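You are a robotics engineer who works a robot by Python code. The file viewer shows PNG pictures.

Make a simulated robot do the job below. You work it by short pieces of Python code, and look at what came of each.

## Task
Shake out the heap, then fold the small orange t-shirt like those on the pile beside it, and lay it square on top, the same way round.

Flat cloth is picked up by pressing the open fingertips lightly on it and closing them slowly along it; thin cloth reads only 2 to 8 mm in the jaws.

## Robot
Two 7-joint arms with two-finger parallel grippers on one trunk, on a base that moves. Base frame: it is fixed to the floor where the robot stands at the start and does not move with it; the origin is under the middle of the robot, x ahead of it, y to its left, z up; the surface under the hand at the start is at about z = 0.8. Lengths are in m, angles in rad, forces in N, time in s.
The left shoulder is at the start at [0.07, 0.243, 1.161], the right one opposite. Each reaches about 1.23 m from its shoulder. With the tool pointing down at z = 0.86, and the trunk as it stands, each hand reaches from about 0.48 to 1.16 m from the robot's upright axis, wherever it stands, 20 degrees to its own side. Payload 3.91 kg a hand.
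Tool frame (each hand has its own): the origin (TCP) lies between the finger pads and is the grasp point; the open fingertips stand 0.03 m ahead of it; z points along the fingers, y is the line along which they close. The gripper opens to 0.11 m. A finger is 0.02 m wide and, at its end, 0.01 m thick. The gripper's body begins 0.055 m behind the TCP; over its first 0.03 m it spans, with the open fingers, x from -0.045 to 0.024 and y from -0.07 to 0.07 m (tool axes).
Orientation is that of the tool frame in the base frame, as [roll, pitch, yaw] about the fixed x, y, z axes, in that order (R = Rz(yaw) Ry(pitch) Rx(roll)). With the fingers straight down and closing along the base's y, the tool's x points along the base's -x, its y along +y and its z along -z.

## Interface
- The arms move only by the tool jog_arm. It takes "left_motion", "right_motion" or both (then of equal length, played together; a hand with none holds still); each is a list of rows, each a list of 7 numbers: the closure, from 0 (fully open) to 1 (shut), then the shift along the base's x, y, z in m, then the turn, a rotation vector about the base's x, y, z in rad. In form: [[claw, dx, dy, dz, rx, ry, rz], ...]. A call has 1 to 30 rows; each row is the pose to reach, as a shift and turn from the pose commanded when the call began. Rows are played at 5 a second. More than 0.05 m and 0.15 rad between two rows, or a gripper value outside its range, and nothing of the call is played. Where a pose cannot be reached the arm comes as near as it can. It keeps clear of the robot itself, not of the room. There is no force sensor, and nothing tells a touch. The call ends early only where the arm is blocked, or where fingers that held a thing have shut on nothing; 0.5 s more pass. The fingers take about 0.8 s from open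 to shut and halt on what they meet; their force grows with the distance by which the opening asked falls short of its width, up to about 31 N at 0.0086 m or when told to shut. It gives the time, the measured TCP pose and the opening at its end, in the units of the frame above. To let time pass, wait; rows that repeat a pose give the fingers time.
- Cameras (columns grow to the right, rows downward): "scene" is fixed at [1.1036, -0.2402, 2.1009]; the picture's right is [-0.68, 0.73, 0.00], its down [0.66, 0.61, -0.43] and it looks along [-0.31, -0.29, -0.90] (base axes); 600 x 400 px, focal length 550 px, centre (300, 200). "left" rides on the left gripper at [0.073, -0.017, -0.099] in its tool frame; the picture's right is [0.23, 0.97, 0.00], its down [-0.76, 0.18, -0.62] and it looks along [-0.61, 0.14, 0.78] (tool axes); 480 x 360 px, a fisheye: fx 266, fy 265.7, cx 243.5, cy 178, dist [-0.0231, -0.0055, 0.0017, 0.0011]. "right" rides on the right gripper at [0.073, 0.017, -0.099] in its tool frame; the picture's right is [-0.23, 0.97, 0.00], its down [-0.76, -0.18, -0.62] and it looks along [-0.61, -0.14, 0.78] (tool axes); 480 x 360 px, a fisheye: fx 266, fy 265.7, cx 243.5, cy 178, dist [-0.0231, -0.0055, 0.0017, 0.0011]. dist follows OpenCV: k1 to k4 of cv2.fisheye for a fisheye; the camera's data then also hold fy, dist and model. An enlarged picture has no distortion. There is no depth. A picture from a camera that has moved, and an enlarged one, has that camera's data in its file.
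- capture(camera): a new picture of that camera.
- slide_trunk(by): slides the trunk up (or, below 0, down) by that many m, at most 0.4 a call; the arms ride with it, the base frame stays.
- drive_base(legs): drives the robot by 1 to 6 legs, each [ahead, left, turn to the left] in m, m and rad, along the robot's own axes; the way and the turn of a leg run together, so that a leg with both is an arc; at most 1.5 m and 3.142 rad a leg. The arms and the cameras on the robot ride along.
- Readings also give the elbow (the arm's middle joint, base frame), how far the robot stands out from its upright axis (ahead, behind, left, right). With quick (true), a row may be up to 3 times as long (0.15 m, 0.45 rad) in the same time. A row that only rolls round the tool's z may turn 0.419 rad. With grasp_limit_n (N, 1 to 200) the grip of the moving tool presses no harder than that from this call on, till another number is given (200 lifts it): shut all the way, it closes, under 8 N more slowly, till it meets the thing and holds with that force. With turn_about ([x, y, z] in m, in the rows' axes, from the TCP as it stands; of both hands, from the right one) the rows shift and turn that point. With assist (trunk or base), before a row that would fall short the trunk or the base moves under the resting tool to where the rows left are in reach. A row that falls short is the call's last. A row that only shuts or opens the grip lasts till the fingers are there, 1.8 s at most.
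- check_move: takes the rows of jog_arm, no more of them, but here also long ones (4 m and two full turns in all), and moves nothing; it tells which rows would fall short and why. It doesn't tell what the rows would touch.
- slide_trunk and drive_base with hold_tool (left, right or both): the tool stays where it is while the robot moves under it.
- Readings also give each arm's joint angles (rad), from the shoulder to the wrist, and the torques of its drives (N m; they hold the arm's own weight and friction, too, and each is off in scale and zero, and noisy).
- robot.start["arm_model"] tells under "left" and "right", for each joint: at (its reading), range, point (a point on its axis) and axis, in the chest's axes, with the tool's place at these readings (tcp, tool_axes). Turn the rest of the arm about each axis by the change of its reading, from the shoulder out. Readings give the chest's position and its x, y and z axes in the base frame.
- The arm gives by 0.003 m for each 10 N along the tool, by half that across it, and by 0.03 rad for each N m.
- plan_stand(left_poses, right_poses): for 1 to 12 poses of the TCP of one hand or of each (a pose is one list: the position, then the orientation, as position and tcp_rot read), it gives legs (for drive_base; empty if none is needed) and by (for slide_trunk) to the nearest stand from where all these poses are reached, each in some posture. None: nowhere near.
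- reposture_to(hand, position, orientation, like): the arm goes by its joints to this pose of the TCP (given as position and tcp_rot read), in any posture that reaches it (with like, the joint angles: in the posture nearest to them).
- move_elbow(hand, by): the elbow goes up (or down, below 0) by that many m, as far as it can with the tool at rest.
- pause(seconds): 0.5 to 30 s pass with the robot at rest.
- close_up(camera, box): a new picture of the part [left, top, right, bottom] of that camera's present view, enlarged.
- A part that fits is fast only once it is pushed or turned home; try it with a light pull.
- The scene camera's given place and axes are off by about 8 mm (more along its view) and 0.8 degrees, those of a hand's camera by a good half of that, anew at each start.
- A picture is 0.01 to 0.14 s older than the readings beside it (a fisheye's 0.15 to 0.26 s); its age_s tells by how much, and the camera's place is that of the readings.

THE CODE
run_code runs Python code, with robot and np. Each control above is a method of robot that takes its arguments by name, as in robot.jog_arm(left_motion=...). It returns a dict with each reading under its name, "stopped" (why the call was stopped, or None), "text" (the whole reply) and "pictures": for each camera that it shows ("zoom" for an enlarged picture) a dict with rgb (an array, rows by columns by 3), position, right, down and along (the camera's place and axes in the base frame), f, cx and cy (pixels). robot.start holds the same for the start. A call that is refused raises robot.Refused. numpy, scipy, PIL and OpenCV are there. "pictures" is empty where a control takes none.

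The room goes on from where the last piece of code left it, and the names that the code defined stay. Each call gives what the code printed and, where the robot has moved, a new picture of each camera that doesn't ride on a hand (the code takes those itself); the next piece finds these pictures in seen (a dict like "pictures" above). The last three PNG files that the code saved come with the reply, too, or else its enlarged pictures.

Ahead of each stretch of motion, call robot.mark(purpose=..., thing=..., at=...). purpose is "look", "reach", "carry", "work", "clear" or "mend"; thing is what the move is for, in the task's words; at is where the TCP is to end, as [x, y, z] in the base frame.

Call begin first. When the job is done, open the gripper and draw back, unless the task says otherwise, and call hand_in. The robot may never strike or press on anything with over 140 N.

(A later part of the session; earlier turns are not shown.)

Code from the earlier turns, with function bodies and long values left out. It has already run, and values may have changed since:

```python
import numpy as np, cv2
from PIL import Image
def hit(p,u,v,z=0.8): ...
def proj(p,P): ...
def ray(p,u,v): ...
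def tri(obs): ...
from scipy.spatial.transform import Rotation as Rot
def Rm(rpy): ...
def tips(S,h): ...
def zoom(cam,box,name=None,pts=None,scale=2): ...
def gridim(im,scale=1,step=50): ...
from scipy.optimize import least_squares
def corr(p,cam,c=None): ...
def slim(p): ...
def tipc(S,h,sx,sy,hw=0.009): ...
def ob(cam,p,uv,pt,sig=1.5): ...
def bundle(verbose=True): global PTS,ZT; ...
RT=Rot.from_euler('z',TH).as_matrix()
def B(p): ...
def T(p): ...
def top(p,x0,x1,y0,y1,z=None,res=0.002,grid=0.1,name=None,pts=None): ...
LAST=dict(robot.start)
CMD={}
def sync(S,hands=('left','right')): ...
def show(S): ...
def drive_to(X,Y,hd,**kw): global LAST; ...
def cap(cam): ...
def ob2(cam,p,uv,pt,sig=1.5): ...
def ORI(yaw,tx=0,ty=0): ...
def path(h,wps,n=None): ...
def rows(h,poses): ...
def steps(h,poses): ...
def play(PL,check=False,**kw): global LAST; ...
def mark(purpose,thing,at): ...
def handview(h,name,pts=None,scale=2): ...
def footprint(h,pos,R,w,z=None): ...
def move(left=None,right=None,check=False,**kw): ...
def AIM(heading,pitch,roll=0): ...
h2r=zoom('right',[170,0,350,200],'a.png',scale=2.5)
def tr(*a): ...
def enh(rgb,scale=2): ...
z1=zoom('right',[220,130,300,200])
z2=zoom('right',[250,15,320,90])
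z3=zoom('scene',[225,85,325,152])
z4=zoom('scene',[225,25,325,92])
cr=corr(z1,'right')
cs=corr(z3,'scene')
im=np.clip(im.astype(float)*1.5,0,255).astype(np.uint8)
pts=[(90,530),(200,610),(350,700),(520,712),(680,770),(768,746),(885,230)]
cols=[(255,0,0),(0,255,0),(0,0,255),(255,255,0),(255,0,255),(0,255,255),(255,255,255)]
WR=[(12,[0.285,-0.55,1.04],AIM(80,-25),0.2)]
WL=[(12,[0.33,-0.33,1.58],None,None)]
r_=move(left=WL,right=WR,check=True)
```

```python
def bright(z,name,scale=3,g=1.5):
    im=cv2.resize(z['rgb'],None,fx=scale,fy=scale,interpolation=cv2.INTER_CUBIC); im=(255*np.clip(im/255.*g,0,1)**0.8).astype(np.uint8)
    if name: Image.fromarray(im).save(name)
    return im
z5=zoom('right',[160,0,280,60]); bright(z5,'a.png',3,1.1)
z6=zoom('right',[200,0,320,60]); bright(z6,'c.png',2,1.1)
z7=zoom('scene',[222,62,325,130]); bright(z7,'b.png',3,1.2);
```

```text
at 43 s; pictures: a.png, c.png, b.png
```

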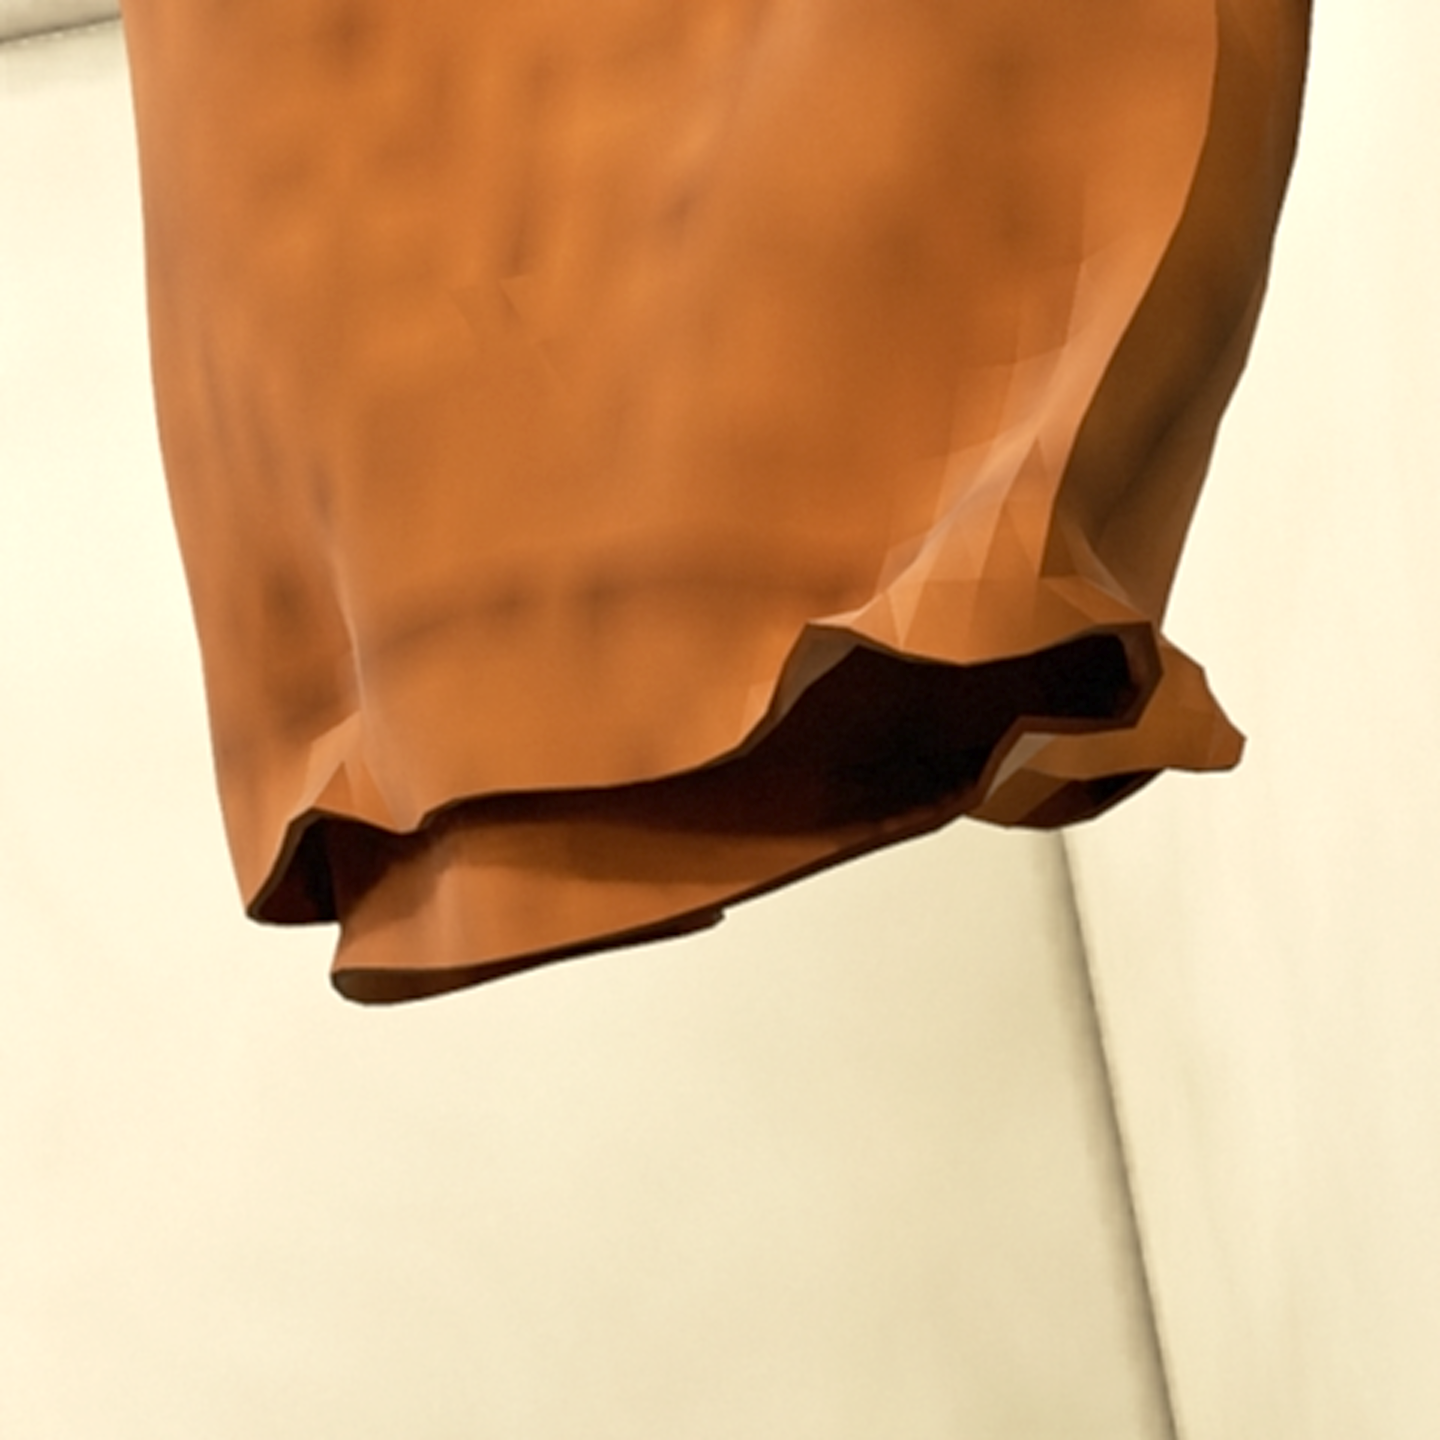

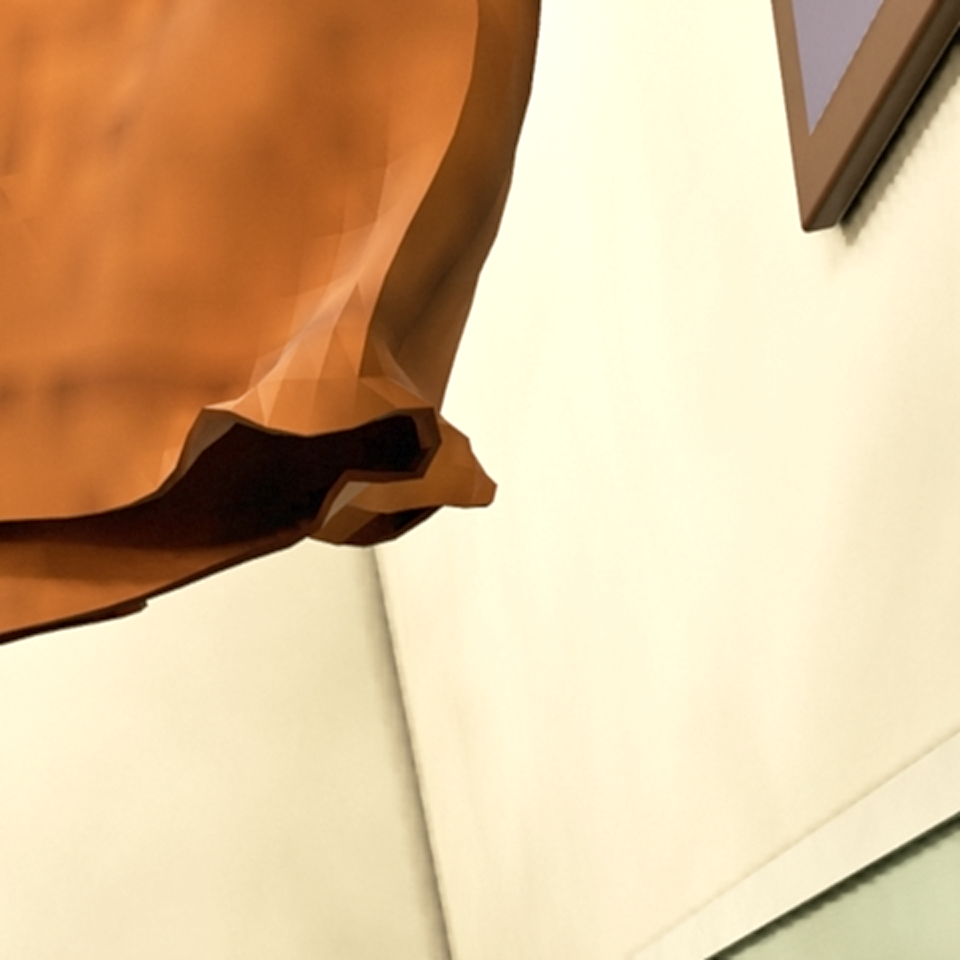

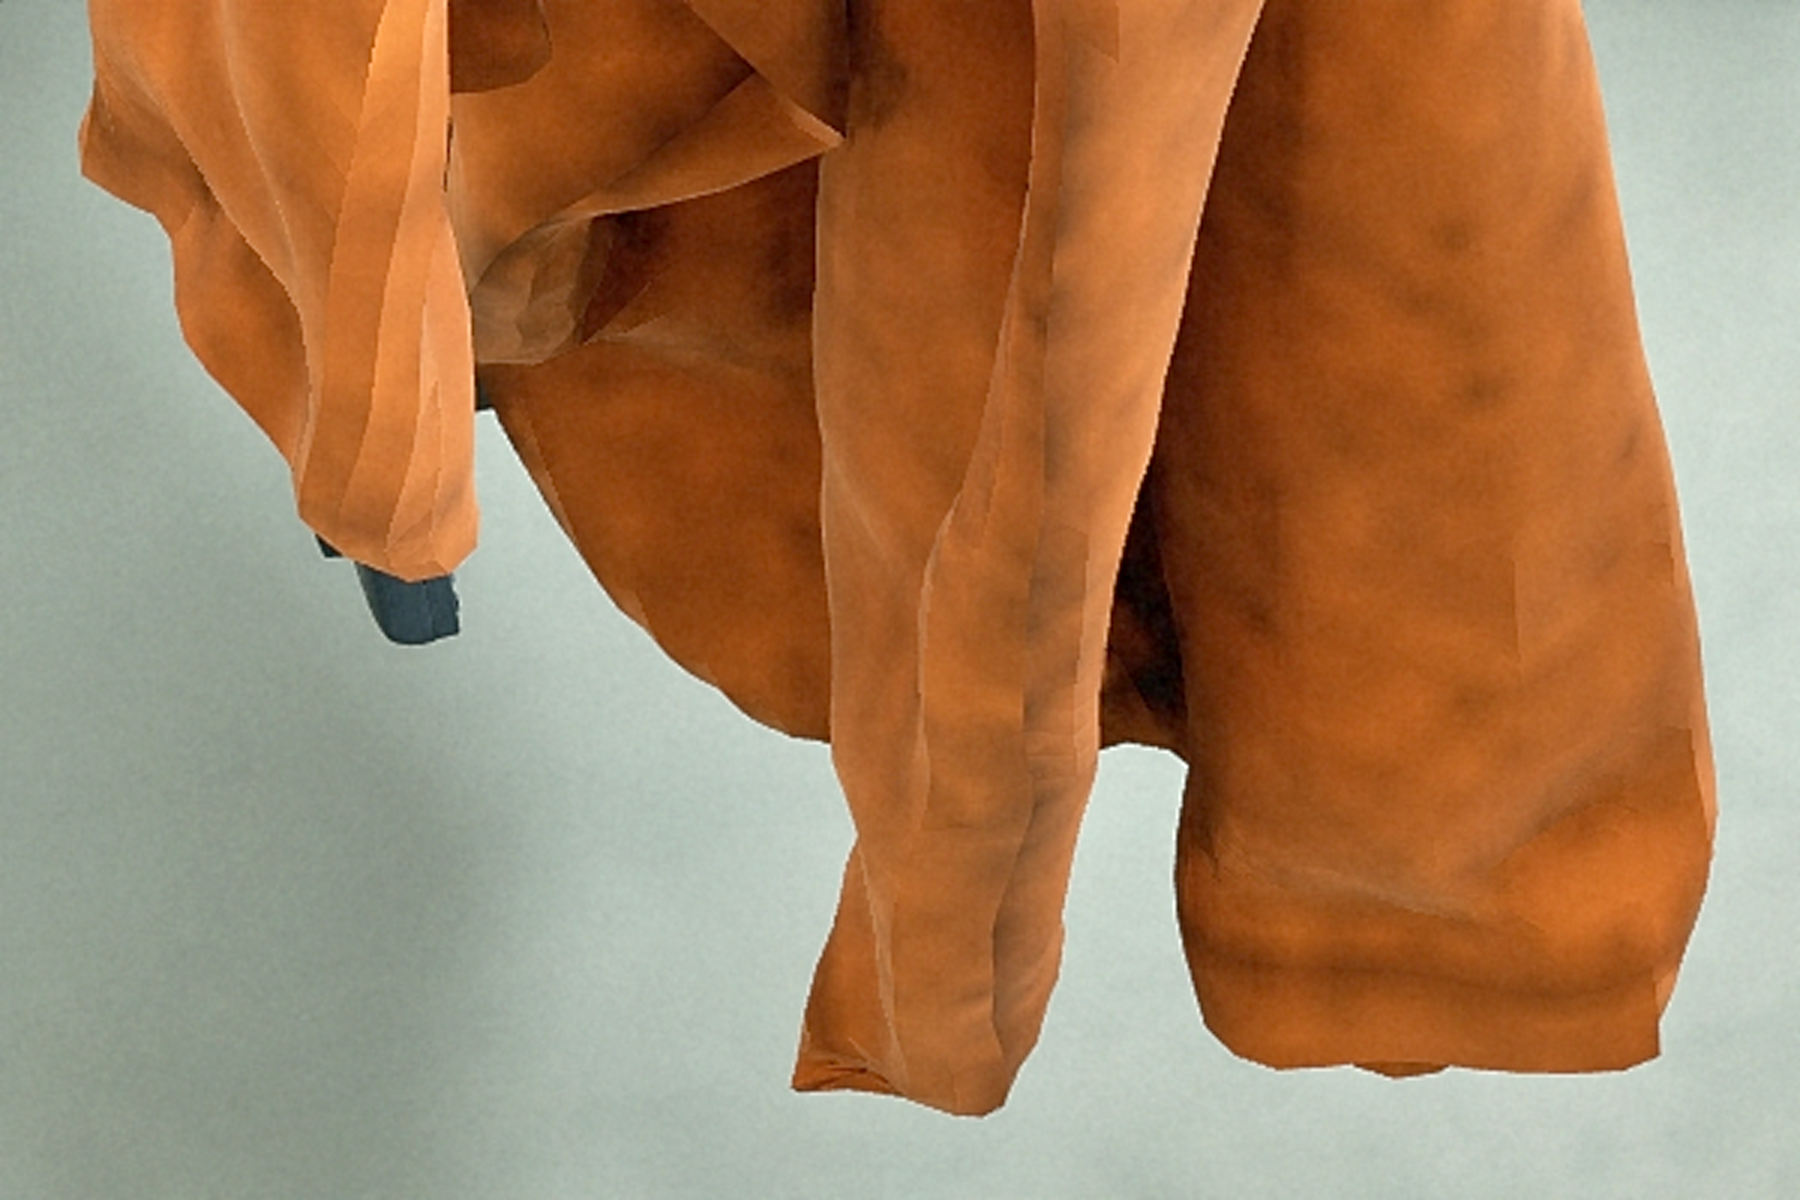

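```python
WR=[(12,[0.415,-0.52,1.21],AIM(92,-15),0.45)]; WL=[(12,[0.33,-0.33,1.50],None,None)]
r_=move(left=WL,right=WR,check=True)
if 'every row' in r_['text']:
    mark('reach','free top end of the orange t-shirt',[0.408,-0.37,1.27])
    move(left=WL,right=WR)
    r8,b_=handview('right','b.png')
```

```text
left rows 12 max step 0.010 m 0.000 rad
right rows 12 max step 0.026 m 0.032 rad
every row is in reach
left rows 12 max step 0.010 m 0.000 rad
right rows 12 max step 0.026 m 0.032 rad
left T [ 0.3287 -0.3282  1.5018] w 0.0061 err [-0.0006  0.0022  0.0018] elbowT [-0.    0.07  1.49] q [ 2.34  0.56 -1.62  1.56 -1.3   1.69 -0.56]
right T [ 0.4128 -0.5187  1.2111] w 0.0595 err [-0.0016  0.002   0.0011] elbowT [ 0.05 -0.97  1.39] q [-0.97  2.51  0.68  1.68  1.08  1.15 -2.3 ]
stopped None clock 46.3 chest z 1.1605
at 47 s; pictures: scene, b.png
```

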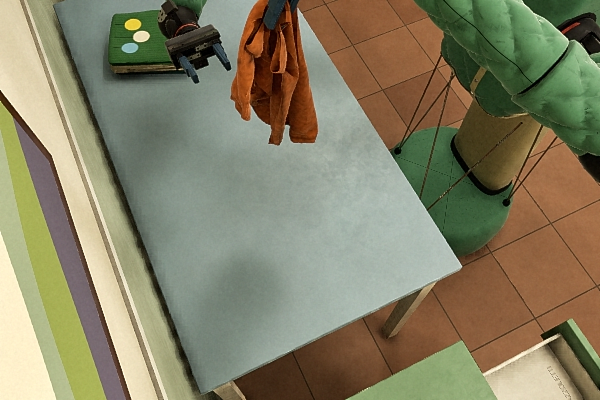

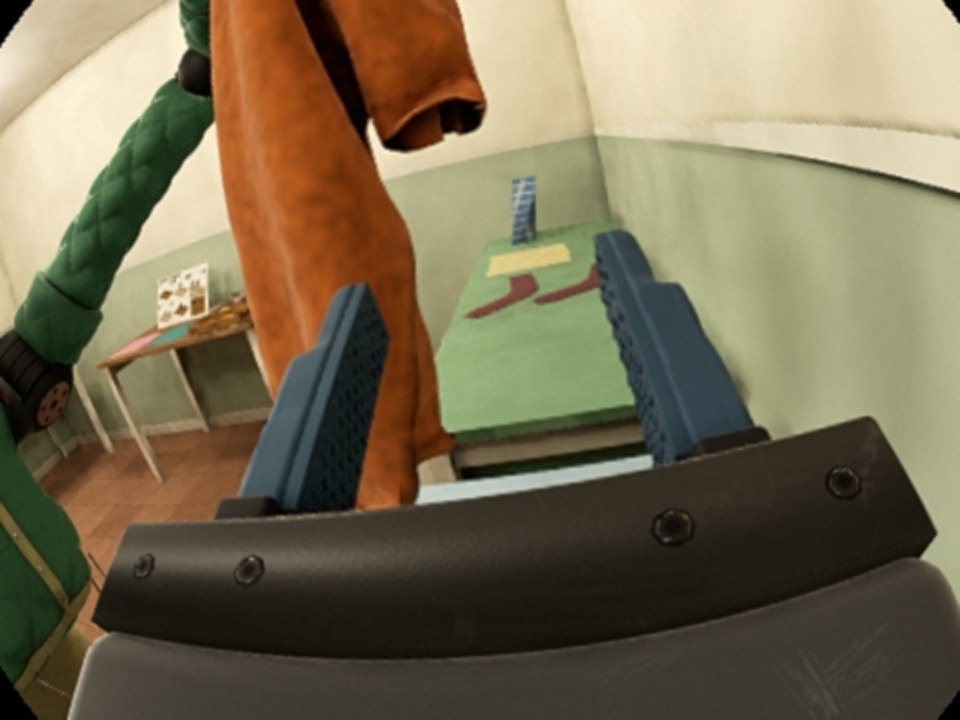

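```python
z8=zoom('right',[150,0,260,90]); bright(z8,'a.png',3,1.1)
z9=zoom('scene',[195,45,295,130]); bright(z9,'b.png',3,1.2);
```

```text
at 47 s; pictures: a.png, b.png
```

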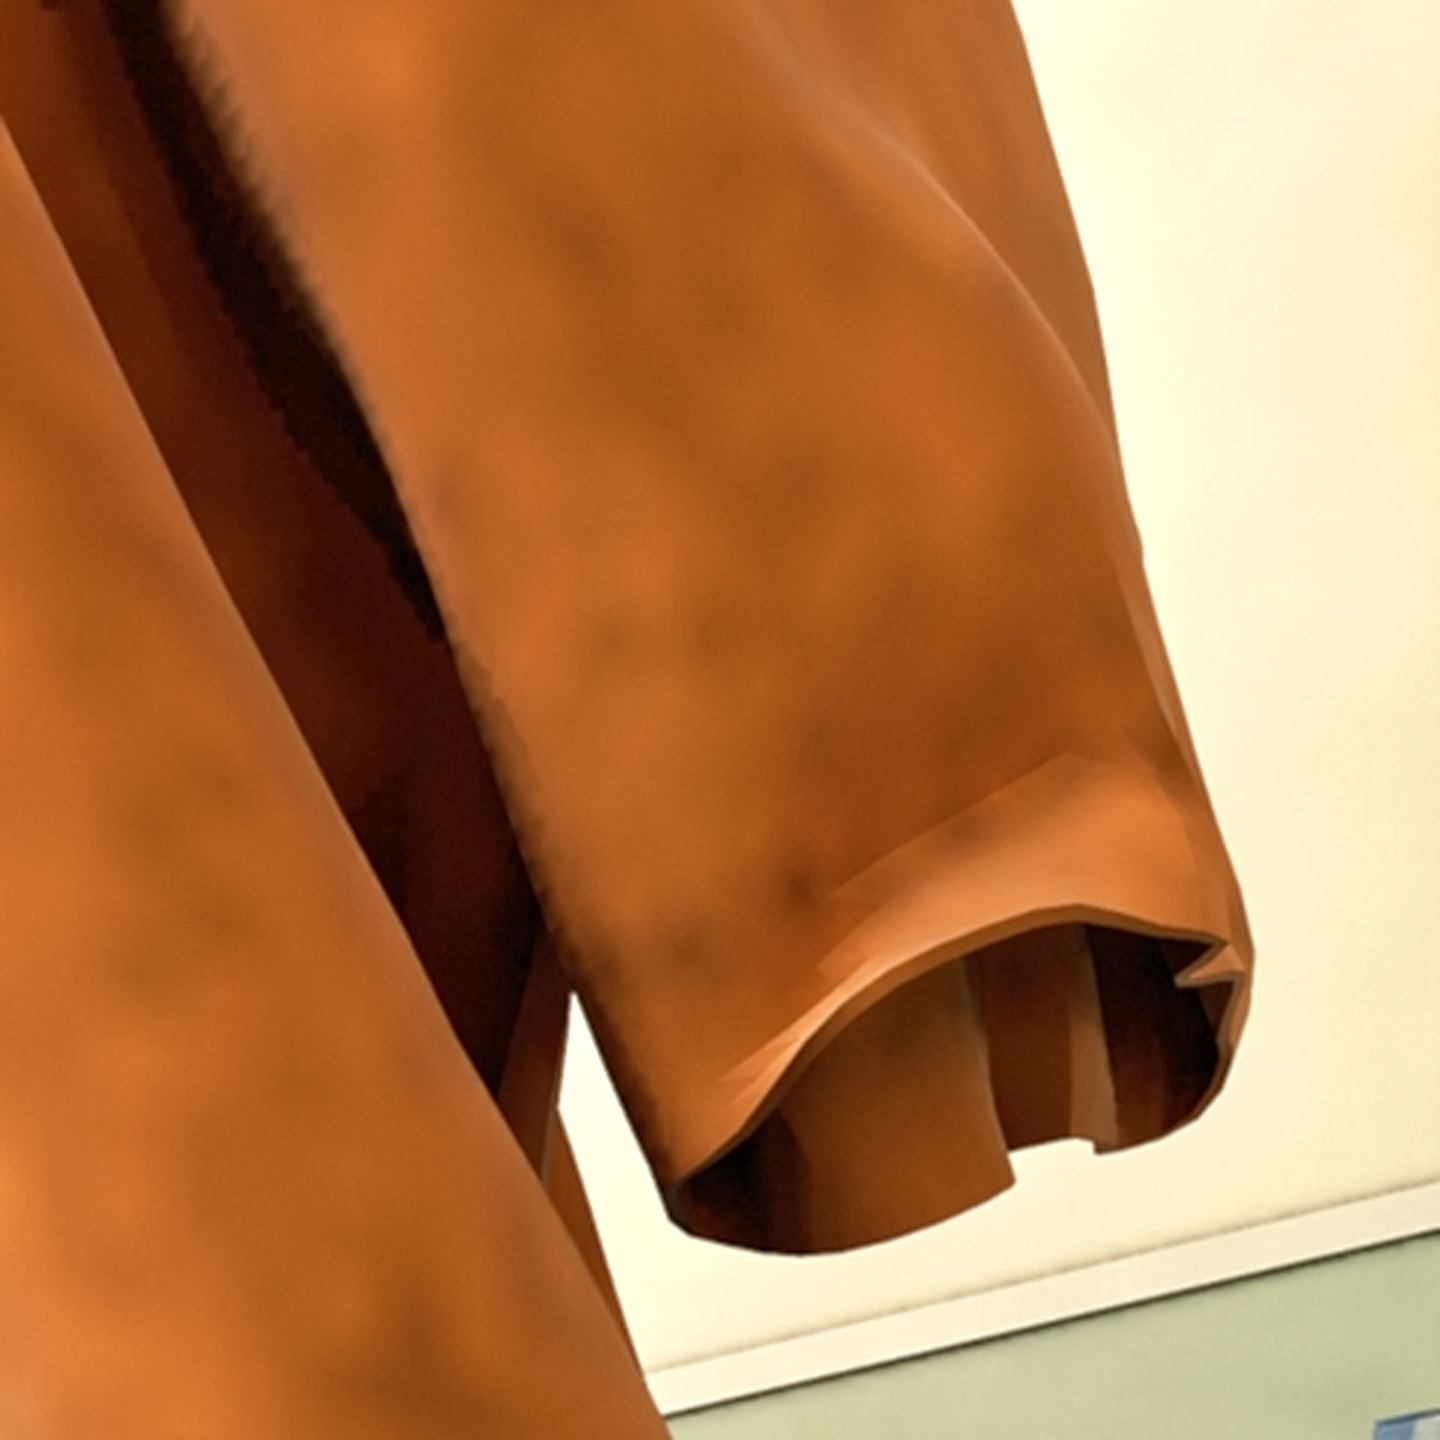

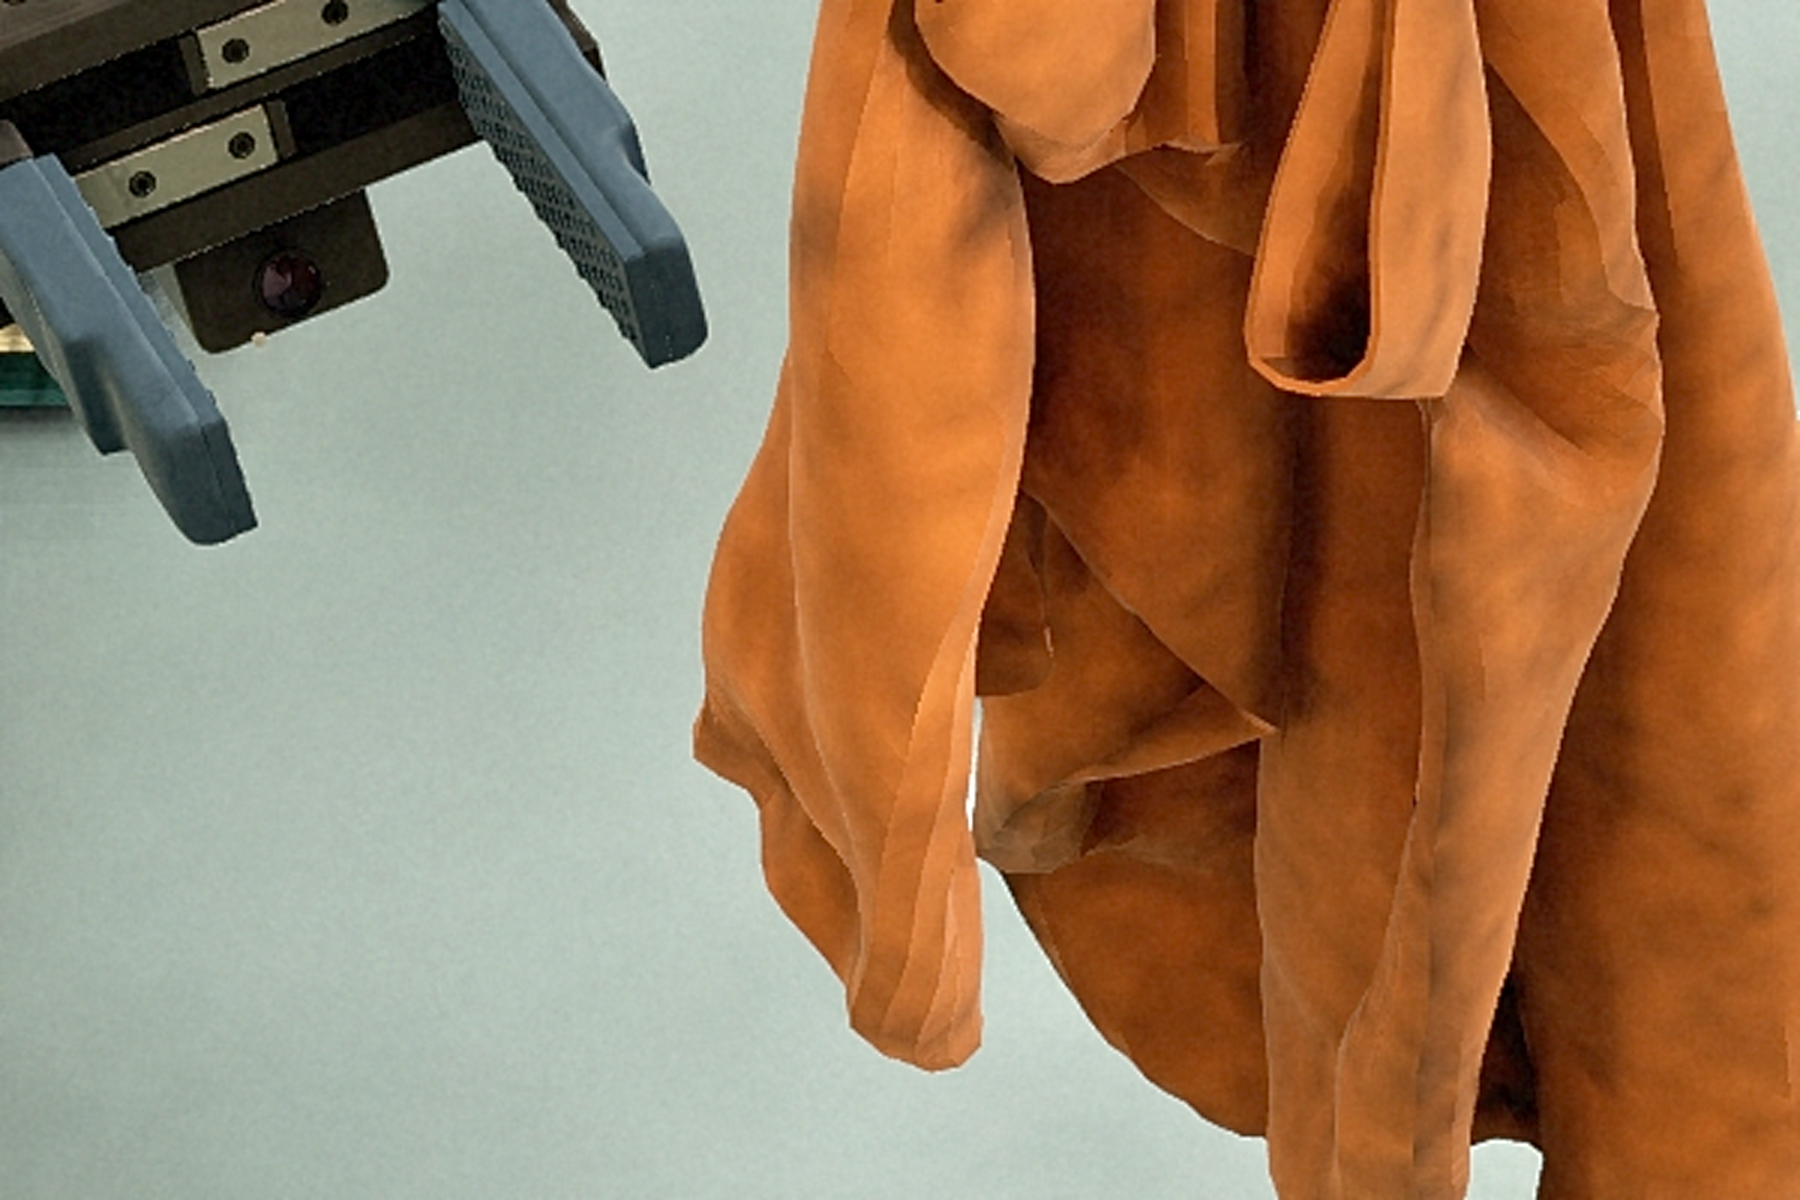

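```python
S9=dict(LAST)
print(proj(corr(z9,'scene'),np.array([tipc(S9,'right',a,b,0.0096) for a in(-1,1) for b in (-1,1)]))*3)
for nm,a,b in [('tip',(1240,965),(693,757)),('low',(810,1255),(930,1072)),('mid',(1200,1115),(765,870)),('mid2',(1015,1180),(850,1020))]:
    print(nm,tr((z8,'right',3,a),(z9,'scene',3,b)))
for nm,a,b in [('tip',(1240,965),(773,511)),('lft',(670,1200),(655,578)),('low',(810,1255),(690,592))]:
    print(nm,tr((z8,'right',3,a),(h2r,'right',2.5,b)))
def at_Y(p,cam,uv,s,Y):
    c=corr(p,cam); o=T(c['position']); d=RT.T@ray(c,uv[0]/s,uv[1]/s); return (o+d*(Y-o[1])/d[1]).round(3)
for uv in [(670,1200),(1080,910),(1250,960),(450,640),(1140,550),(200,50),(1010,0),(640,1380),(400,920),(0,120)]:
    print(uv,at_Y(z8,'right',uv,3,-0.39),at_Y(z8,'right',uv,3,-0.36))
```

```text
[[638.2388347  375.90793502]
 [257.3497783  530.81058733]
 [608.41678499 267.23427384]
 [222.01771128 423.03523173]]
tip (array([ 0.414, -0.377,  1.272]), array([0.0018, 0.0018]))
low (array([ 0.383, -0.339,  1.254]), array([0.0173, 0.0173]))
mid (array([ 0.408, -0.364,  1.262]), array([0., 0.]))
mid2 (array([ 0.397, -0.344,  1.259]), array([0.0095, 0.0095]))
tip (array([ 0.415, -0.376,  1.272]), array([0.0002, 0.0002]))
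lft (array([ 0.367, -0.386,  1.266]), array([0.001, 0.001]))
low (array([ 0.378, -0.389,  1.259]), array([0.0006, 0.0006]))
(670, 1200) [ 0.368 -0.39   1.265] [ 0.36  -0.36   1.266]
(1080, 910) [ 0.405 -0.39   1.278] [ 0.402 -0.36   1.28 ]
(1250, 960) [ 0.417 -0.39   1.271] [ 0.415 -0.36   1.273]
(450, 640) [ 0.363 -0.39   1.306] [ 0.354 -0.36   1.312]
(1140, 550) [ 0.415 -0.39   1.299] [ 0.413 -0.36   1.305]
(200, 50) [ 0.358 -0.39   1.343] [ 0.348 -0.36   1.354]
(1010, 0) [ 0.414 -0.39   1.332] [ 0.411 -0.36   1.341]
(640, 1380) [ 0.361 -0.39   1.253] [ 0.352 -0.36   1.252]
(400, 920) [ 0.353 -0.39   1.289] [ 0.343 -0.36   1.293]
(0, 120) [ 0.342 -0.39   1.343] [ 0.331 -0.36   1.354]
at 47 s; pictures: none, as the robot has not moved
```

```python
G=np.array([0.395,-0.372,1.296]); dv=np.array([np.cos(np.radians(110)),np.sin(np.radians(110)),0])
WR=[(6,G-0.085*dv+[0,0,-0.008],AIM(110,0),0.36),(11,G,None,0.36),(16,None,None,1.0)]
r_=move(right=WR,check=True)
if 'every row' in r_['text']:
    mark('reach','free sleeve of the orange t-shirt',G)
    move(right=WR)
    r9,b_=handview('right','b.png')
    z9=zoom('scene',[195,20,335,150]); bright(z9,'a.png',2,1.2);
```

```text
right rows 16 max step 0.022 m 0.094 rad
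right hand would fall short: row 7, 8, 9, 10, 11, 12, 13, 14, 15, 16 (row 7: joint 1, 2 at its end (1 is at the shoulder); short by 0.008 m and 0.0 rad; another posture of the arm reaches the last pose; with assist the robot looks for a place from which the rows are in reach)
at 47 s; pictures: scene
```

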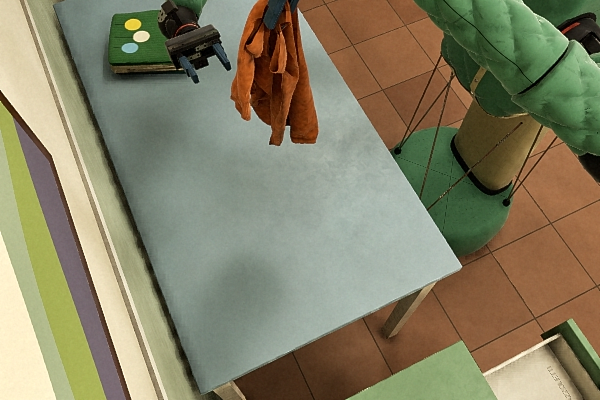

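```python
AM=robot.start['arm_model']
def chest(S):
    A=np.array(S['chest axes'],float).T; U_,_,V_=np.linalg.svd(A); return np.array(S['chest position'],float),U_@V_
def fk(h,q,S=None,ch=None):
    m=AM[h]; c,A=ch if ch is not None else chest(S or LAST); R=np.eye(3); t=np.zeros(3); pts=[];axs=[]
    for i in range(7):
        a=np.array(m['axis'][i]); a=a/np.linalg.norm(a); p=np.array(m['point'][i])
        pts.append(R@p+t); axs.append(R@a)
        Ri=Rot.from_rotvec(a*(q[i]-m['at'][i])).as_matrix(); t=t+R@(p-Ri@p); R=R@Ri
    return c+A@(R@np.array(m['tcp'])+t), A@R@np.array(m['tool_axes']).T, np.array(pts)@A.T+c, np.array(axs)@A.T
for h in('left','right'):
    p,R,pts,_=fk(h,LAST[h+'_joint angles']); print(h,(p-LAST[h+'_position']).round(4),Rot.from_matrix(R@Rm(LAST[h+'_tcp_rot']).T).magnitude(),T(pts[3]).round(3),T(LAST[h+'_elbow']).round(3))
def ik(h,p,R,q0,w=0.02,ch=None):
    rg=np.array(AM[h]['range']); q0=np.clip(np.array(q0,float),rg[:,0]+1e-3,rg[:,1]-1e-3)
    def f(q):
        a,b,_,_=fk(h,q,ch=ch); return np.concatenate([(a-p)*10,Rot.from_matrix(b@R.T).as_rotvec()*2,w*(q-q0)])
    s=least_squares(f,q0,bounds=(rg[:,0],rg[:,1])); return s.x,np.abs(s.fun[:6]).max()
qn=np.array(LAST['right_joint angles'])
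pre=G-0.13*dv+[0,0,-0.008]
for q0 in ([1.5,0.5,-1.5,1.5,0,1,-1.5],[1.0,0.5,-1.0,1.5,0.5,1,-1.5],[1.8,0.5,-1.9,1.5,1,1,-1.5]):
    q,e=ik('right',B(pre),AIM(110,0),q0); print(q.round(2),e.round(4),T(fk('right',q)[2][3]).round(2))
    for s in np.linspace(0,1,7): print('   ',T(fk('right',qn+(q-qn)*s)[0]).round(2),T(fk('right',qn+(q-qn)*s)[2][3]).round(2))
```

```text
left [-0.0084  0.0109  0.0066] 0.00997995013115123 [-0.002  0.077  1.489] [-0.004  0.071  1.491]
right [-0.0074  0.0087  0.0073] 0.008852767640305938 [ 0.049 -0.964  1.393] [ 0.046 -0.968  1.392]
[ 1.66  0.67 -1.47  1.36 -0.02  1.21 -1.4 ] 0.0001 [ 0.11 -0.97  1.21]
    [ 0.4  -0.51  1.22] [ 0.05 -0.96  1.39]
    [ 0.38 -0.82  1.34] [-0.14 -1.09  1.43]
    [ 0.3  -1.05  1.33] [-0.28 -1.18  1.33]
    [ 0.28 -1.12  1.23] [-0.3  -1.21  1.17]
    [ 0.36 -1.    1.16] [-0.19 -1.18  1.06]
    [ 0.44 -0.76  1.19] [-0.02 -1.09  1.06]
    [ 0.44 -0.49  1.29] [ 0.11 -0.97  1.21]
[ 1.56  0.65 -1.3   1.36 -0.16  1.22 -1.3 ] 0.0002 [ 0.11 -0.96  1.17]
    [ 0.4  -0.51  1.22] [ 0.05 -0.96  1.39]
    [ 0.38 -0.82  1.34] [-0.14 -1.09  1.42]
    [ 0.3  -1.04  1.34] [-0.28 -1.18  1.33]
    [ 0.28 -1.11  1.24] [-0.3  -1.21  1.17]
    [ 0.35 -1.01  1.16] [-0.19 -1.18  1.05]
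    [ 0.44 -0.77  1.19] [-0.02 -1.09  1.04]
    [ 0.44 -0.49  1.29] [ 0.11 -0.96  1.17]
[ 2.01  0.61 -2.07  1.36  0.45  1.28 -1.72] 0.0001 [ 0.09 -0.94  1.34]
    [ 0.4  -0.51  1.22] [ 0.05 -0.96  1.39]
    [ 0.38 -0.86  1.34] [-0.16 -1.1   1.43]
    [ 0.28 -1.11  1.31] [-0.3  -1.18  1.32]
    [ 0.29 -1.14  1.18] [-0.3  -1.21  1.15]
    [ 0.39 -0.96  1.12] [-0.15 -1.17  1.07]
    [ 0.46 -0.7   1.19] [ 0.02 -1.07  1.14]
    [ 0.44 -0.49  1.29] [ 0.09 -0.94  1.34]
at 47 s; pictures: none, as the robot has not moved
```

```python
res=[]
p_now=fk('right',qn)[0]
for X,Y,Zz in [(0.2,-0.75,1.25),(0.15,-0.75,1.25),(0.2,-0.85,1.25),(0.25,-0.8,1.25),(0.25,-0.9,1.25),(0.3,-0.7,1.25)]:
  for hd in (50,75):
    for q0 in ([1.0,1.2,-1.0,2.0,0,0.6,-1.5],[1.5,1.2,-1.5,2.0,0,0.6,-1.5]):
        q,e=ik('right',B([X,Y,Zz]),AIM(hd,0),q0)
        P=np.array([fk('right',qn+(q-qn)*s)[0] for s in np.linspace(0,1,15)]); a,b=P[0],P[-1]
        t=np.clip((P-a)@(b-a)/((b-a)@(b-a)),0,1); dev=np.linalg.norm(P-(a+t[:,None]*(b-a)),axis=1).max()
        print((X,Y,Zz,hd),q.round(2),'e %.3f dev %.2f zmin %.2f'%(e,dev,P[:,2].min()))
```

```text
(0.2, -0.75, 1.25, 50) [ 1.04  1.58 -0.84  2.32 -0.72  0.18 -0.69] e 0.002 dev 0.13 zmin 1.22
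(0.2, -0.75, 1.25, 50) [ 1.57  1.58 -1.36  2.32 -0.76  0.19 -0.66] e 0.002 dev 0.18 zmin 1.21
(0.2, -0.75, 1.25, 75) [ 1.13  1.49 -0.93  2.14 -0.16  0.68 -1.26] e 0.000 dev 0.16 zmin 1.22
(0.2, -0.75, 1.25, 75) [ 1.61  1.5  -1.42  2.14 -0.09  0.67 -1.33] e 0.000 dev 0.21 zmin 1.22
(0.15, -0.75, 1.25, 50) [ 0.87  1.73 -0.71  2.41 -0.06  0.14 -1.31] e 0.000 dev 0.11 zmin 1.22
(0.15, -0.75, 1.25, 50) [ 1.12  1.7  -0.92  2.41 -0.41  0.15 -0.97] e 0.001 dev 0.12 zmin 1.22
(0.15, -0.75, 1.25, 75) [ 1.09  1.6  -0.9   2.23 -0.05  0.66 -1.34] e 0.000 dev 0.15 zmin 1.22
(0.15, -0.75, 1.25, 75) [ 1.59  1.59 -1.4   2.23 -0.07  0.66 -1.32] e 0.000 dev 0.19 zmin 1.22
(0.2, -0.85, 1.25, 50) [ 1.06  1.73 -0.92  2.2  -0.02  0.37 -1.39] e 0.000 dev 0.10 zmin 1.22
(0.2, -0.85, 1.25, 50) [ 1.49  1.7  -1.3   2.2  -0.24  0.38 -1.19] e 0.000 dev 0.12 zmin 1.22
(0.2, -0.85, 1.25, 75) [ 1.08  1.6  -0.92  2.01 -0.03  0.88 -1.39] e 0.000 dev 0.12 zmin 1.22
(0.2, -0.85, 1.25, 75) [ 1.58  1.59 -1.41  2.01 -0.05  0.88 -1.37] e 0.000 dev 0.16 zmin 1.22
(0.25, -0.8, 1.25, 50) [ 1.13  1.55 -0.94  2.17 -0.47  0.29 -0.98] e 0.001 dev 0.12 zmin 1.22
(0.25, -0.8, 1.25, 50) [ 1.62  1.56 -1.43  2.17 -0.44  0.28 -1.01] e 0.001 dev 0.18 zmin 1.22
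(0.25, -0.8, 1.25, 75) [ 1.15  1.45 -0.94  1.98 -0.17  0.8  -1.27] e 0.000 dev 0.16 zmin 1.22
(0.25, -0.8, 1.25, 75) [ 1.6   1.47 -1.43  1.98 -0.08  0.79 -1.36] e 0.000 dev 0.21 zmin 1.22
(0.25, -0.9, 1.25, 50) [ 1.05  1.66 -0.91  2.04 -0.1   0.48 -1.34] e 0.000 dev 0.09 zmin 1.22
(0.25, -0.9, 1.25, 50) [ 1.55  1.64 -1.37  2.04 -0.21  0.48 -1.24] e 0.000 dev 0.13 zmin 1.22
(0.25, -0.9, 1.25, 75) [ 1.1   1.52 -0.91  1.84 -0.09  0.99 -1.35] e 0.000 dev 0.12 zmin 1.22
(0.25, -0.9, 1.25, 75) [ 1.59  1.53 -1.42  1.84 -0.06  0.99 -1.38] e 0.000 dev 0.17 zmin 1.22
(0.3, -0.7, 1.25, 50) [ 2.1   1.34 -1.98  2.16 -0.21  0.06 -1.19] e 0.002 dev 0.33 zmin 1.19
(0.3, -0.7, 1.25, 50) [ 2.13  1.33 -2.01  2.16 -0.08  0.06 -1.32] e 0.001 dev 0.33 zmin 1.19
(0.3, -0.7, 1.25, 75) [ 1.31  1.26 -1.09  1.97 -0.32  0.64 -1.16] e 0.000 dev 0.27 zmin 1.22
(0.3, -0.7, 1.25, 75) [ 1.65  1.29 -1.49  1.97 -0.1   0.62 -1.34] e 0.000 dev 0.31 zmin 1.22
at 47 s; pictures: none, as the robot has not moved
```

```python
def reposture(h,pT,R,like):
    global LAST
    LAST=robot.reposture_to(hand=h,position=B(pT).tolist(),orientation=Rot.from_matrix(R).as_euler('xyz').tolist(),like=list(map(float,like)))
    CMD[h]=(B(pT),R); show(LAST)
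mark('reach','free sleeve of the orange t-shirt',G)
reposture('right',[0.25,-0.8,1.25],AIM(75,0),[1.3,1.45,-1.1,1.98,-0.15,0.8,-1.3])
WR=[(7,[0.42,-0.56,1.28],AIM(100,0),0.36),(11,G-0.075*dv,AIM(110,0),0.36),(15,G,None,0.36),(20,None,None,1.0)]
r_=move(right=WR,check=True)
if 'every row' in r_['text'] and LAST['right_joint angles'][1]<1.55:
    move(right=WR)
    r9,b_=handview('right','b.png')
    z9=zoom('scene',[195,20,335,150]); bright(z9,'a.png',2,1.2);
```

```text
solution.py:74: UserWarning: Gimbal lock detected. Setting third angle to zero since it is not possible to uniquely determine all angles.
left T [ 0.3288 -0.3289  1.5015] w 0.0061 err [-0.0008  0.0015  0.0015] elbowT [-0.    0.07  1.49] q [ 2.33  0.56 -1.62  1.56 -1.3   1.69 -0.57]
right T [ 0.2509 -0.8002  1.2498] w 0.0595 err [ 0.0008 -0.0005 -0.0002] elbowT [-0.26 -1.16  1.38] q [-0.19  2.    0.1   2.    0.57  0.89 -1.92]
stopped None clock 50.7 chest z 1.159
right rows 22 max step 0.048 m 0.069 rad
right hand would fall short: row 13, 14, 15, 16, 17, 18, 19, 20, 21, 22 (row 13: joint 1, 2 at its end (1 is at the shoulder); short by 0.018 m and 0.0 rad; another posture of the arm reaches the last pose; with assist the robot looks for a place from which the rows are in reach)
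at 51 s; pictures: scene
```

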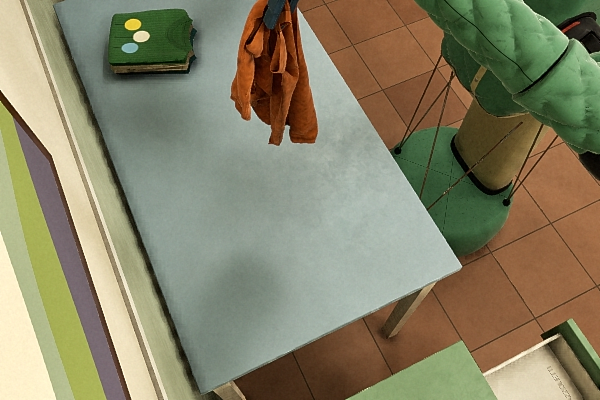

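```python
print(LAST['text'])
qn=np.array(LAST['right_joint angles'])
def dev(qa,qb,h='right'):
    P=np.array([fk(h,qa+(qb-qa)*s)[0] for s in np.linspace(0,1,15)]); a,b=P[0],P[-1]
    t=np.clip((P-a)@(b-a)/((b-a)@(b-a)+1e-9),0,1); return np.linalg.norm(P-(a+t[:,None]*(b-a)),axis=1).max(),P[:,2].min()-min(a[2],b[2])
for tp,hd in [((0.42,-0.447,1.296),110),((0.42,-0.5,1.296),110),((0.35,-0.7,1.25),90)]:
    for q0 in ([0.6,1.0,0,2.0,-1,0.9,-0.6],[1.0,0.8,-0.5,1.6,-0.7,1,-1],[1.5,0.6,-1.3,1.5,0,1,-1.3],[2.1,0.6,-2.1,1.5,0.5,1,-1.7]):
        q,e=ik('right',B(tp),AIM(hd,0),q0); print(tp,q.round(2),'e %.3f dev %.2f sink %.2f'%(e,*dev(qn,q)),T(fk('right',q)[2][3]).round(2))
```

```text
clock: 50.7
left_position: [0.6898, -0.686, 1.5015]
left_tcp_rot: [-2.705, 0.002, -1.937]
left_width: 0.0061
left_joint angles: [2.332, 0.557, -1.618, 1.555, -1.3, 1.689, -0.571]
left_joint torques: [40.39, -6.05, 20.7, -7.09, -0.35, -0.02, 0.53]
left_elbow: [0.523, -0.193, 1.488]
right_position: [0.4484, -1.0982, 1.2498]
right_tcp_rot: [-1.14, -1.566, -1.056]
right_width: 0.0595
right_joint angles: [-0.194, 1.997, 0.098, 1.997, 0.571, 0.89, -1.92]
right_joint torques: [21.97, 34.55, 19.34, -5.42, 0.48, 0.93, 0.23]
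right_elbow: [-0.157, -1.253, 1.375]
trunk travel left (down, up): [-0.606, 0.334]
robot x, y, heading: [-0.0415, -0.5127, -0.353]
stands out: [0.77, 0.27, 0.58, 0.83]
chest position: [-0.0345, -0.5193, 1.159]
chest axes: [[0.9373, -0.3484, -0.0076], [0.3484, 0.9373, 0.0028], [0.0061, -0.0053, 1.0]]
(0.42, -0.447, 1.296) [ 1.14  0.29 -0.46  1.41 -0.93  1.43 -0.8 ] e 0.000 dev 0.15 sink -0.08 [ 0.15 -0.8   0.97]
(0.42, -0.447, 1.296) [ 1.24  0.43 -0.72  1.41 -0.69  1.29 -0.94] e 0.000 dev 0.15 sink -0.08 [ 0.14 -0.87  1.03]
(0.42, -0.447, 1.296) [ 1.6   0.62 -1.35  1.41 -0.13  1.13 -1.31] e 0.000 dev 0.17 sink -0.08 [ 0.12 -0.95  1.18]
(0.42, -0.447, 1.296) [ 2.03  0.57 -2.07  1.41  0.48  1.2  -1.73] e 0.000 dev 0.18 sink -0.10 [ 0.09 -0.93  1.36]
(0.42, -0.5, 1.296) [ 1.13  0.34 -0.42  1.41 -0.9   1.47 -0.8 ] e 0.000 dev 0.15 sink -0.07 [ 0.14 -0.83  0.97]
(0.42, -0.5, 1.296) [ 1.23  0.49 -0.69  1.41 -0.66  1.34 -0.94] e 0.000 dev 0.15 sink -0.06 [ 0.13 -0.9   1.02]
(0.42, -0.5, 1.296) [ 1.59  0.68 -1.34  1.41 -0.12  1.19 -1.31] e 0.000 dev 0.17 sink -0.07 [ 0.1  -0.98  1.18]
(0.42, -0.5, 1.296) [ 2.05  0.63 -2.09  1.41  0.46  1.26 -1.72] e 0.000 dev 0.18 sink -0.10 [ 0.07 -0.96  1.35]
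(0.35, -0.7, 1.25) [ 0.86  0.71 -0.24  1.72 -0.88  1.28 -0.75] e 0.000 dev 0.10 sink -0.04 [-0.   -1.01  0.92]
(0.35, -0.7, 1.25) [ 0.97  0.9  -0.52  1.72 -0.65  1.12 -0.92] e 0.000 dev 0.11 sink -0.03 [-0.03 -1.08  0.99]
(0.35, -0.7, 1.25) [ 1.5   1.12 -1.31  1.72 -0.13  0.98 -1.33] e 0.000 dev 0.13 sink -0.04 [-0.07 -1.14  1.15]
(0.35, -0.7, 1.25) [ 2.19  1.06 -2.23  1.72  0.36  1.02 -1.74] e 0.000 dev 0.16 sink -0.07 [-0.09 -1.12  1.31]
at 51 s; pictures: none, as the robot has not moved
```

```python
tp=[0.44,-0.49,1.22]; Rg=AIM(110,3)
move(right=[(10,tp,Rg,None)],check=True)
q,e=ik('right',B(tp),Rg,[1.5,0.6,-1.3,1.5,0,1,-1.3]); print(q.round(2),e,dev(qn,q))
qf,ef=ik('right',B(tp),Rg,[-1.0,2.5,0.7,1.5,1,1,-2.3]); print('flipped',qf.round(2),ef)
if ef>0.05:
    try: reposture('right',tp,Rg,q)
    except robot.Refused as ex: print('refused',ex)
```

```text
right rows 11 max step 0.047 m 0.079 rad
every row is in reach
[ 1.54  0.66 -1.38  1.37 -0.17  1.21 -1.38] 6.02999813883151e-05 (np.float64(0.18137355216046916), np.float64(-0.0784341249312035))
flipped [-1.14  2.57  0.97  1.37  0.46  1.27 -1.82] 0.0003344765780479842
at 51 s; pictures: scene
```

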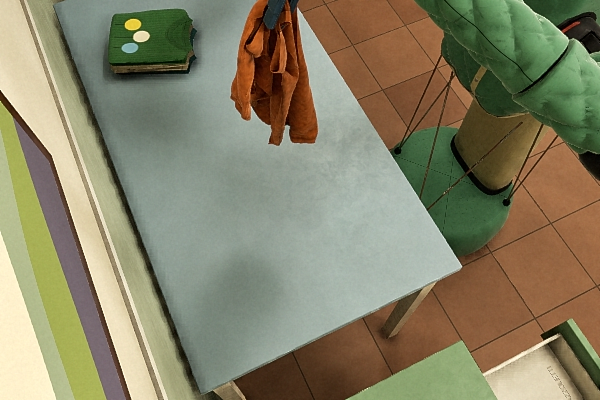

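```python
out=[]
for tp in [(0.43,-0.46,1.29),(0.46,-0.5,1.29),(0.5,-0.52,1.29),(0.46,-0.5,1.36),(0.46,-0.48,1.15),(0.5,-0.5,1.1),(0.46,-0.47,1.05)]:
  for hd,pt in [(110,0),(120,0),(110,25)]:
    Rg=AIM(hd,pt)
    qf,ef=ik('right',B(tp),Rg,[-1.0,2.5,0.7,1.5,1,1,-2.3],w=0.002)
    s=''
    for q0 in ([1.1,0.4,-0.5,1.4,-0.8,1.3,-0.9],[1.5,0.6,-1.3,1.5,0,1,-1.3]):
        q,e=ik('right',B(tp),Rg,q0); s+=' | e %.3f dev %.2f sink %.3f'%(e,*dev(qn,q))
    print(tp,hd,pt,'flipped err %.2f'%ef,s)
```

```text
(0.43, -0.46, 1.29) 110 0 flipped err 0.00  | e 0.000 dev 0.15 sink -0.079 | e 0.000 dev 0.17 sink -0.082
(0.43, -0.46, 1.29) 120 0 flipped err 0.15  | e 0.000 dev 0.17 sink -0.081 | e 0.000 dev 0.18 sink -0.088
(0.43, -0.46, 1.29) 110 25 flipped err 0.00  | e 0.000 dev 0.15 sink -0.083 | e 0.000 dev 0.17 sink -0.089
(0.46, -0.5, 1.29) 110 0 flipped err 0.00  | e 0.000 dev 0.17 sink -0.075 | e 0.000 dev 0.19 sink -0.086
(0.46, -0.5, 1.29) 120 0 flipped err 0.17  | e 0.000 dev 0.19 sink -0.077 | e 0.000 dev 0.20 sink -0.094
(0.46, -0.5, 1.29) 110 25 flipped err 0.01  | e 0.000 dev 0.17 sink -0.082 | e 0.000 dev 0.19 sink -0.097
(0.5, -0.52, 1.29) 110 0 flipped err 0.13  | e 0.000 dev 0.20 sink -0.077 | e 0.000 dev 0.22 sink -0.099
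(0.5, -0.52, 1.29) 120 0 flipped err 0.30  | e 0.000 dev 0.22 sink -0.081 | e 0.000 dev 0.24 sink -0.110
(0.5, -0.52, 1.29) 110 25 flipped err 0.14  | e 0.000 dev 0.20 sink -0.088 | e 0.000 dev 0.22 sink -0.115
(0.46, -0.5, 1.36) 110 0 flipped err 0.00  | e 0.000 dev 0.18 sink -0.039 | e 0.000 dev 0.19 sink -0.056
(0.46, -0.5, 1.36) 120 0 flipped err 0.16  | e 0.000 dev 0.20 sink -0.041 | e 0.000 dev 0.21 sink -0.064
(0.46, -0.5, 1.36) 110 25 flipped err 0.05  | e 0.000 dev 0.18 sink -0.049 | e 0.000 dev 0.19 sink -0.070
(0.46, -0.48, 1.15) 110 0 flipped err 0.20  | e 0.000 dev 0.20 sink -0.055 | e 0.000 dev 0.21 sink -0.056
(0.46, -0.48, 1.15) 120 0 flipped err 0.35  | e 0.000 dev 0.21 sink -0.059 | e 0.000 dev 0.22 sink -0.065
(0.46, -0.48, 1.15) 110 25 flipped err 0.12  | e 0.000 dev 0.19 sink -0.059 | e 0.000 dev 0.20 sink -0.061
(0.5, -0.5, 1.1) 110 0 flipped err 0.40  | e 0.000 dev 0.24 sink -0.043 | e 0.000 dev 0.25 sink -0.052
(0.5, -0.5, 1.1) 120 0 flipped err 0.55  | e 0.000 dev 0.25 sink -0.047 | e 0.000 dev 0.27 sink -0.064
(0.5, -0.5, 1.1) 110 25 flipped err 0.31  | e 0.000 dev 0.23 sink -0.047 | e 0.000 dev 0.24 sink -0.057
(0.46, -0.47, 1.05) 110 0 flipped err 0.41  | e 0.000 dev 0.23 sink -0.030 | e 0.000 dev 0.24 sink -0.027
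(0.46, -0.47, 1.05) 120 0 flipped err 0.55  | e 0.000 dev 0.24 sink -0.033 | e 0.000 dev 0.25 sink -0.035
(0.46, -0.47, 1.05) 110 25 flipped err 0.30  | e 0.000 dev 0.22 sink -0.031 | e 0.000 dev 0.23 sink -0.027
at 51 s; pictures: none, as the robot has not moved
```

```python
import warnings; warnings.filterwarnings('ignore')
for tp,Rg in [([0.44,-0.46,1.296],AIM(120,2)),([0.44,-0.46,1.37],AIM(121,2))]:
    qf,ef=ik('right',B(tp),Rg,[-1.0,2.5,0.7,1.5,1,1,-2.3],w=0.002)
    q,e=ik('right',B(tp),Rg,[1.3,0.5,-0.9,1.4,-0.5,1.2,-1.1]); print(tp,q.round(2),ef,dev(qn,q))
    if ef<0.08: continue
    try:
        reposture('right',tp,Rg,q); break
    except robot.Refused as ex: print('refused',ex)
```

```text
[0.44, -0.46, 1.296] [ 1.39  0.45 -0.92  1.23 -0.47  1.47 -1.1 ] 0.18668809509148843 (np.float64(0.18121553977191382), np.float64(-0.07984512882637129))
refused it found no way there; nothing moved
[0.44, -0.46, 1.37] [ 1.48  0.41 -0.91  1.17 -0.44  1.51 -1.04] 0.2025367429049063 (np.float64(0.18796909232314474), np.float64(-0.0471228051514736))
refused it found no way there; nothing moved
at 51 s; pictures: scene
```

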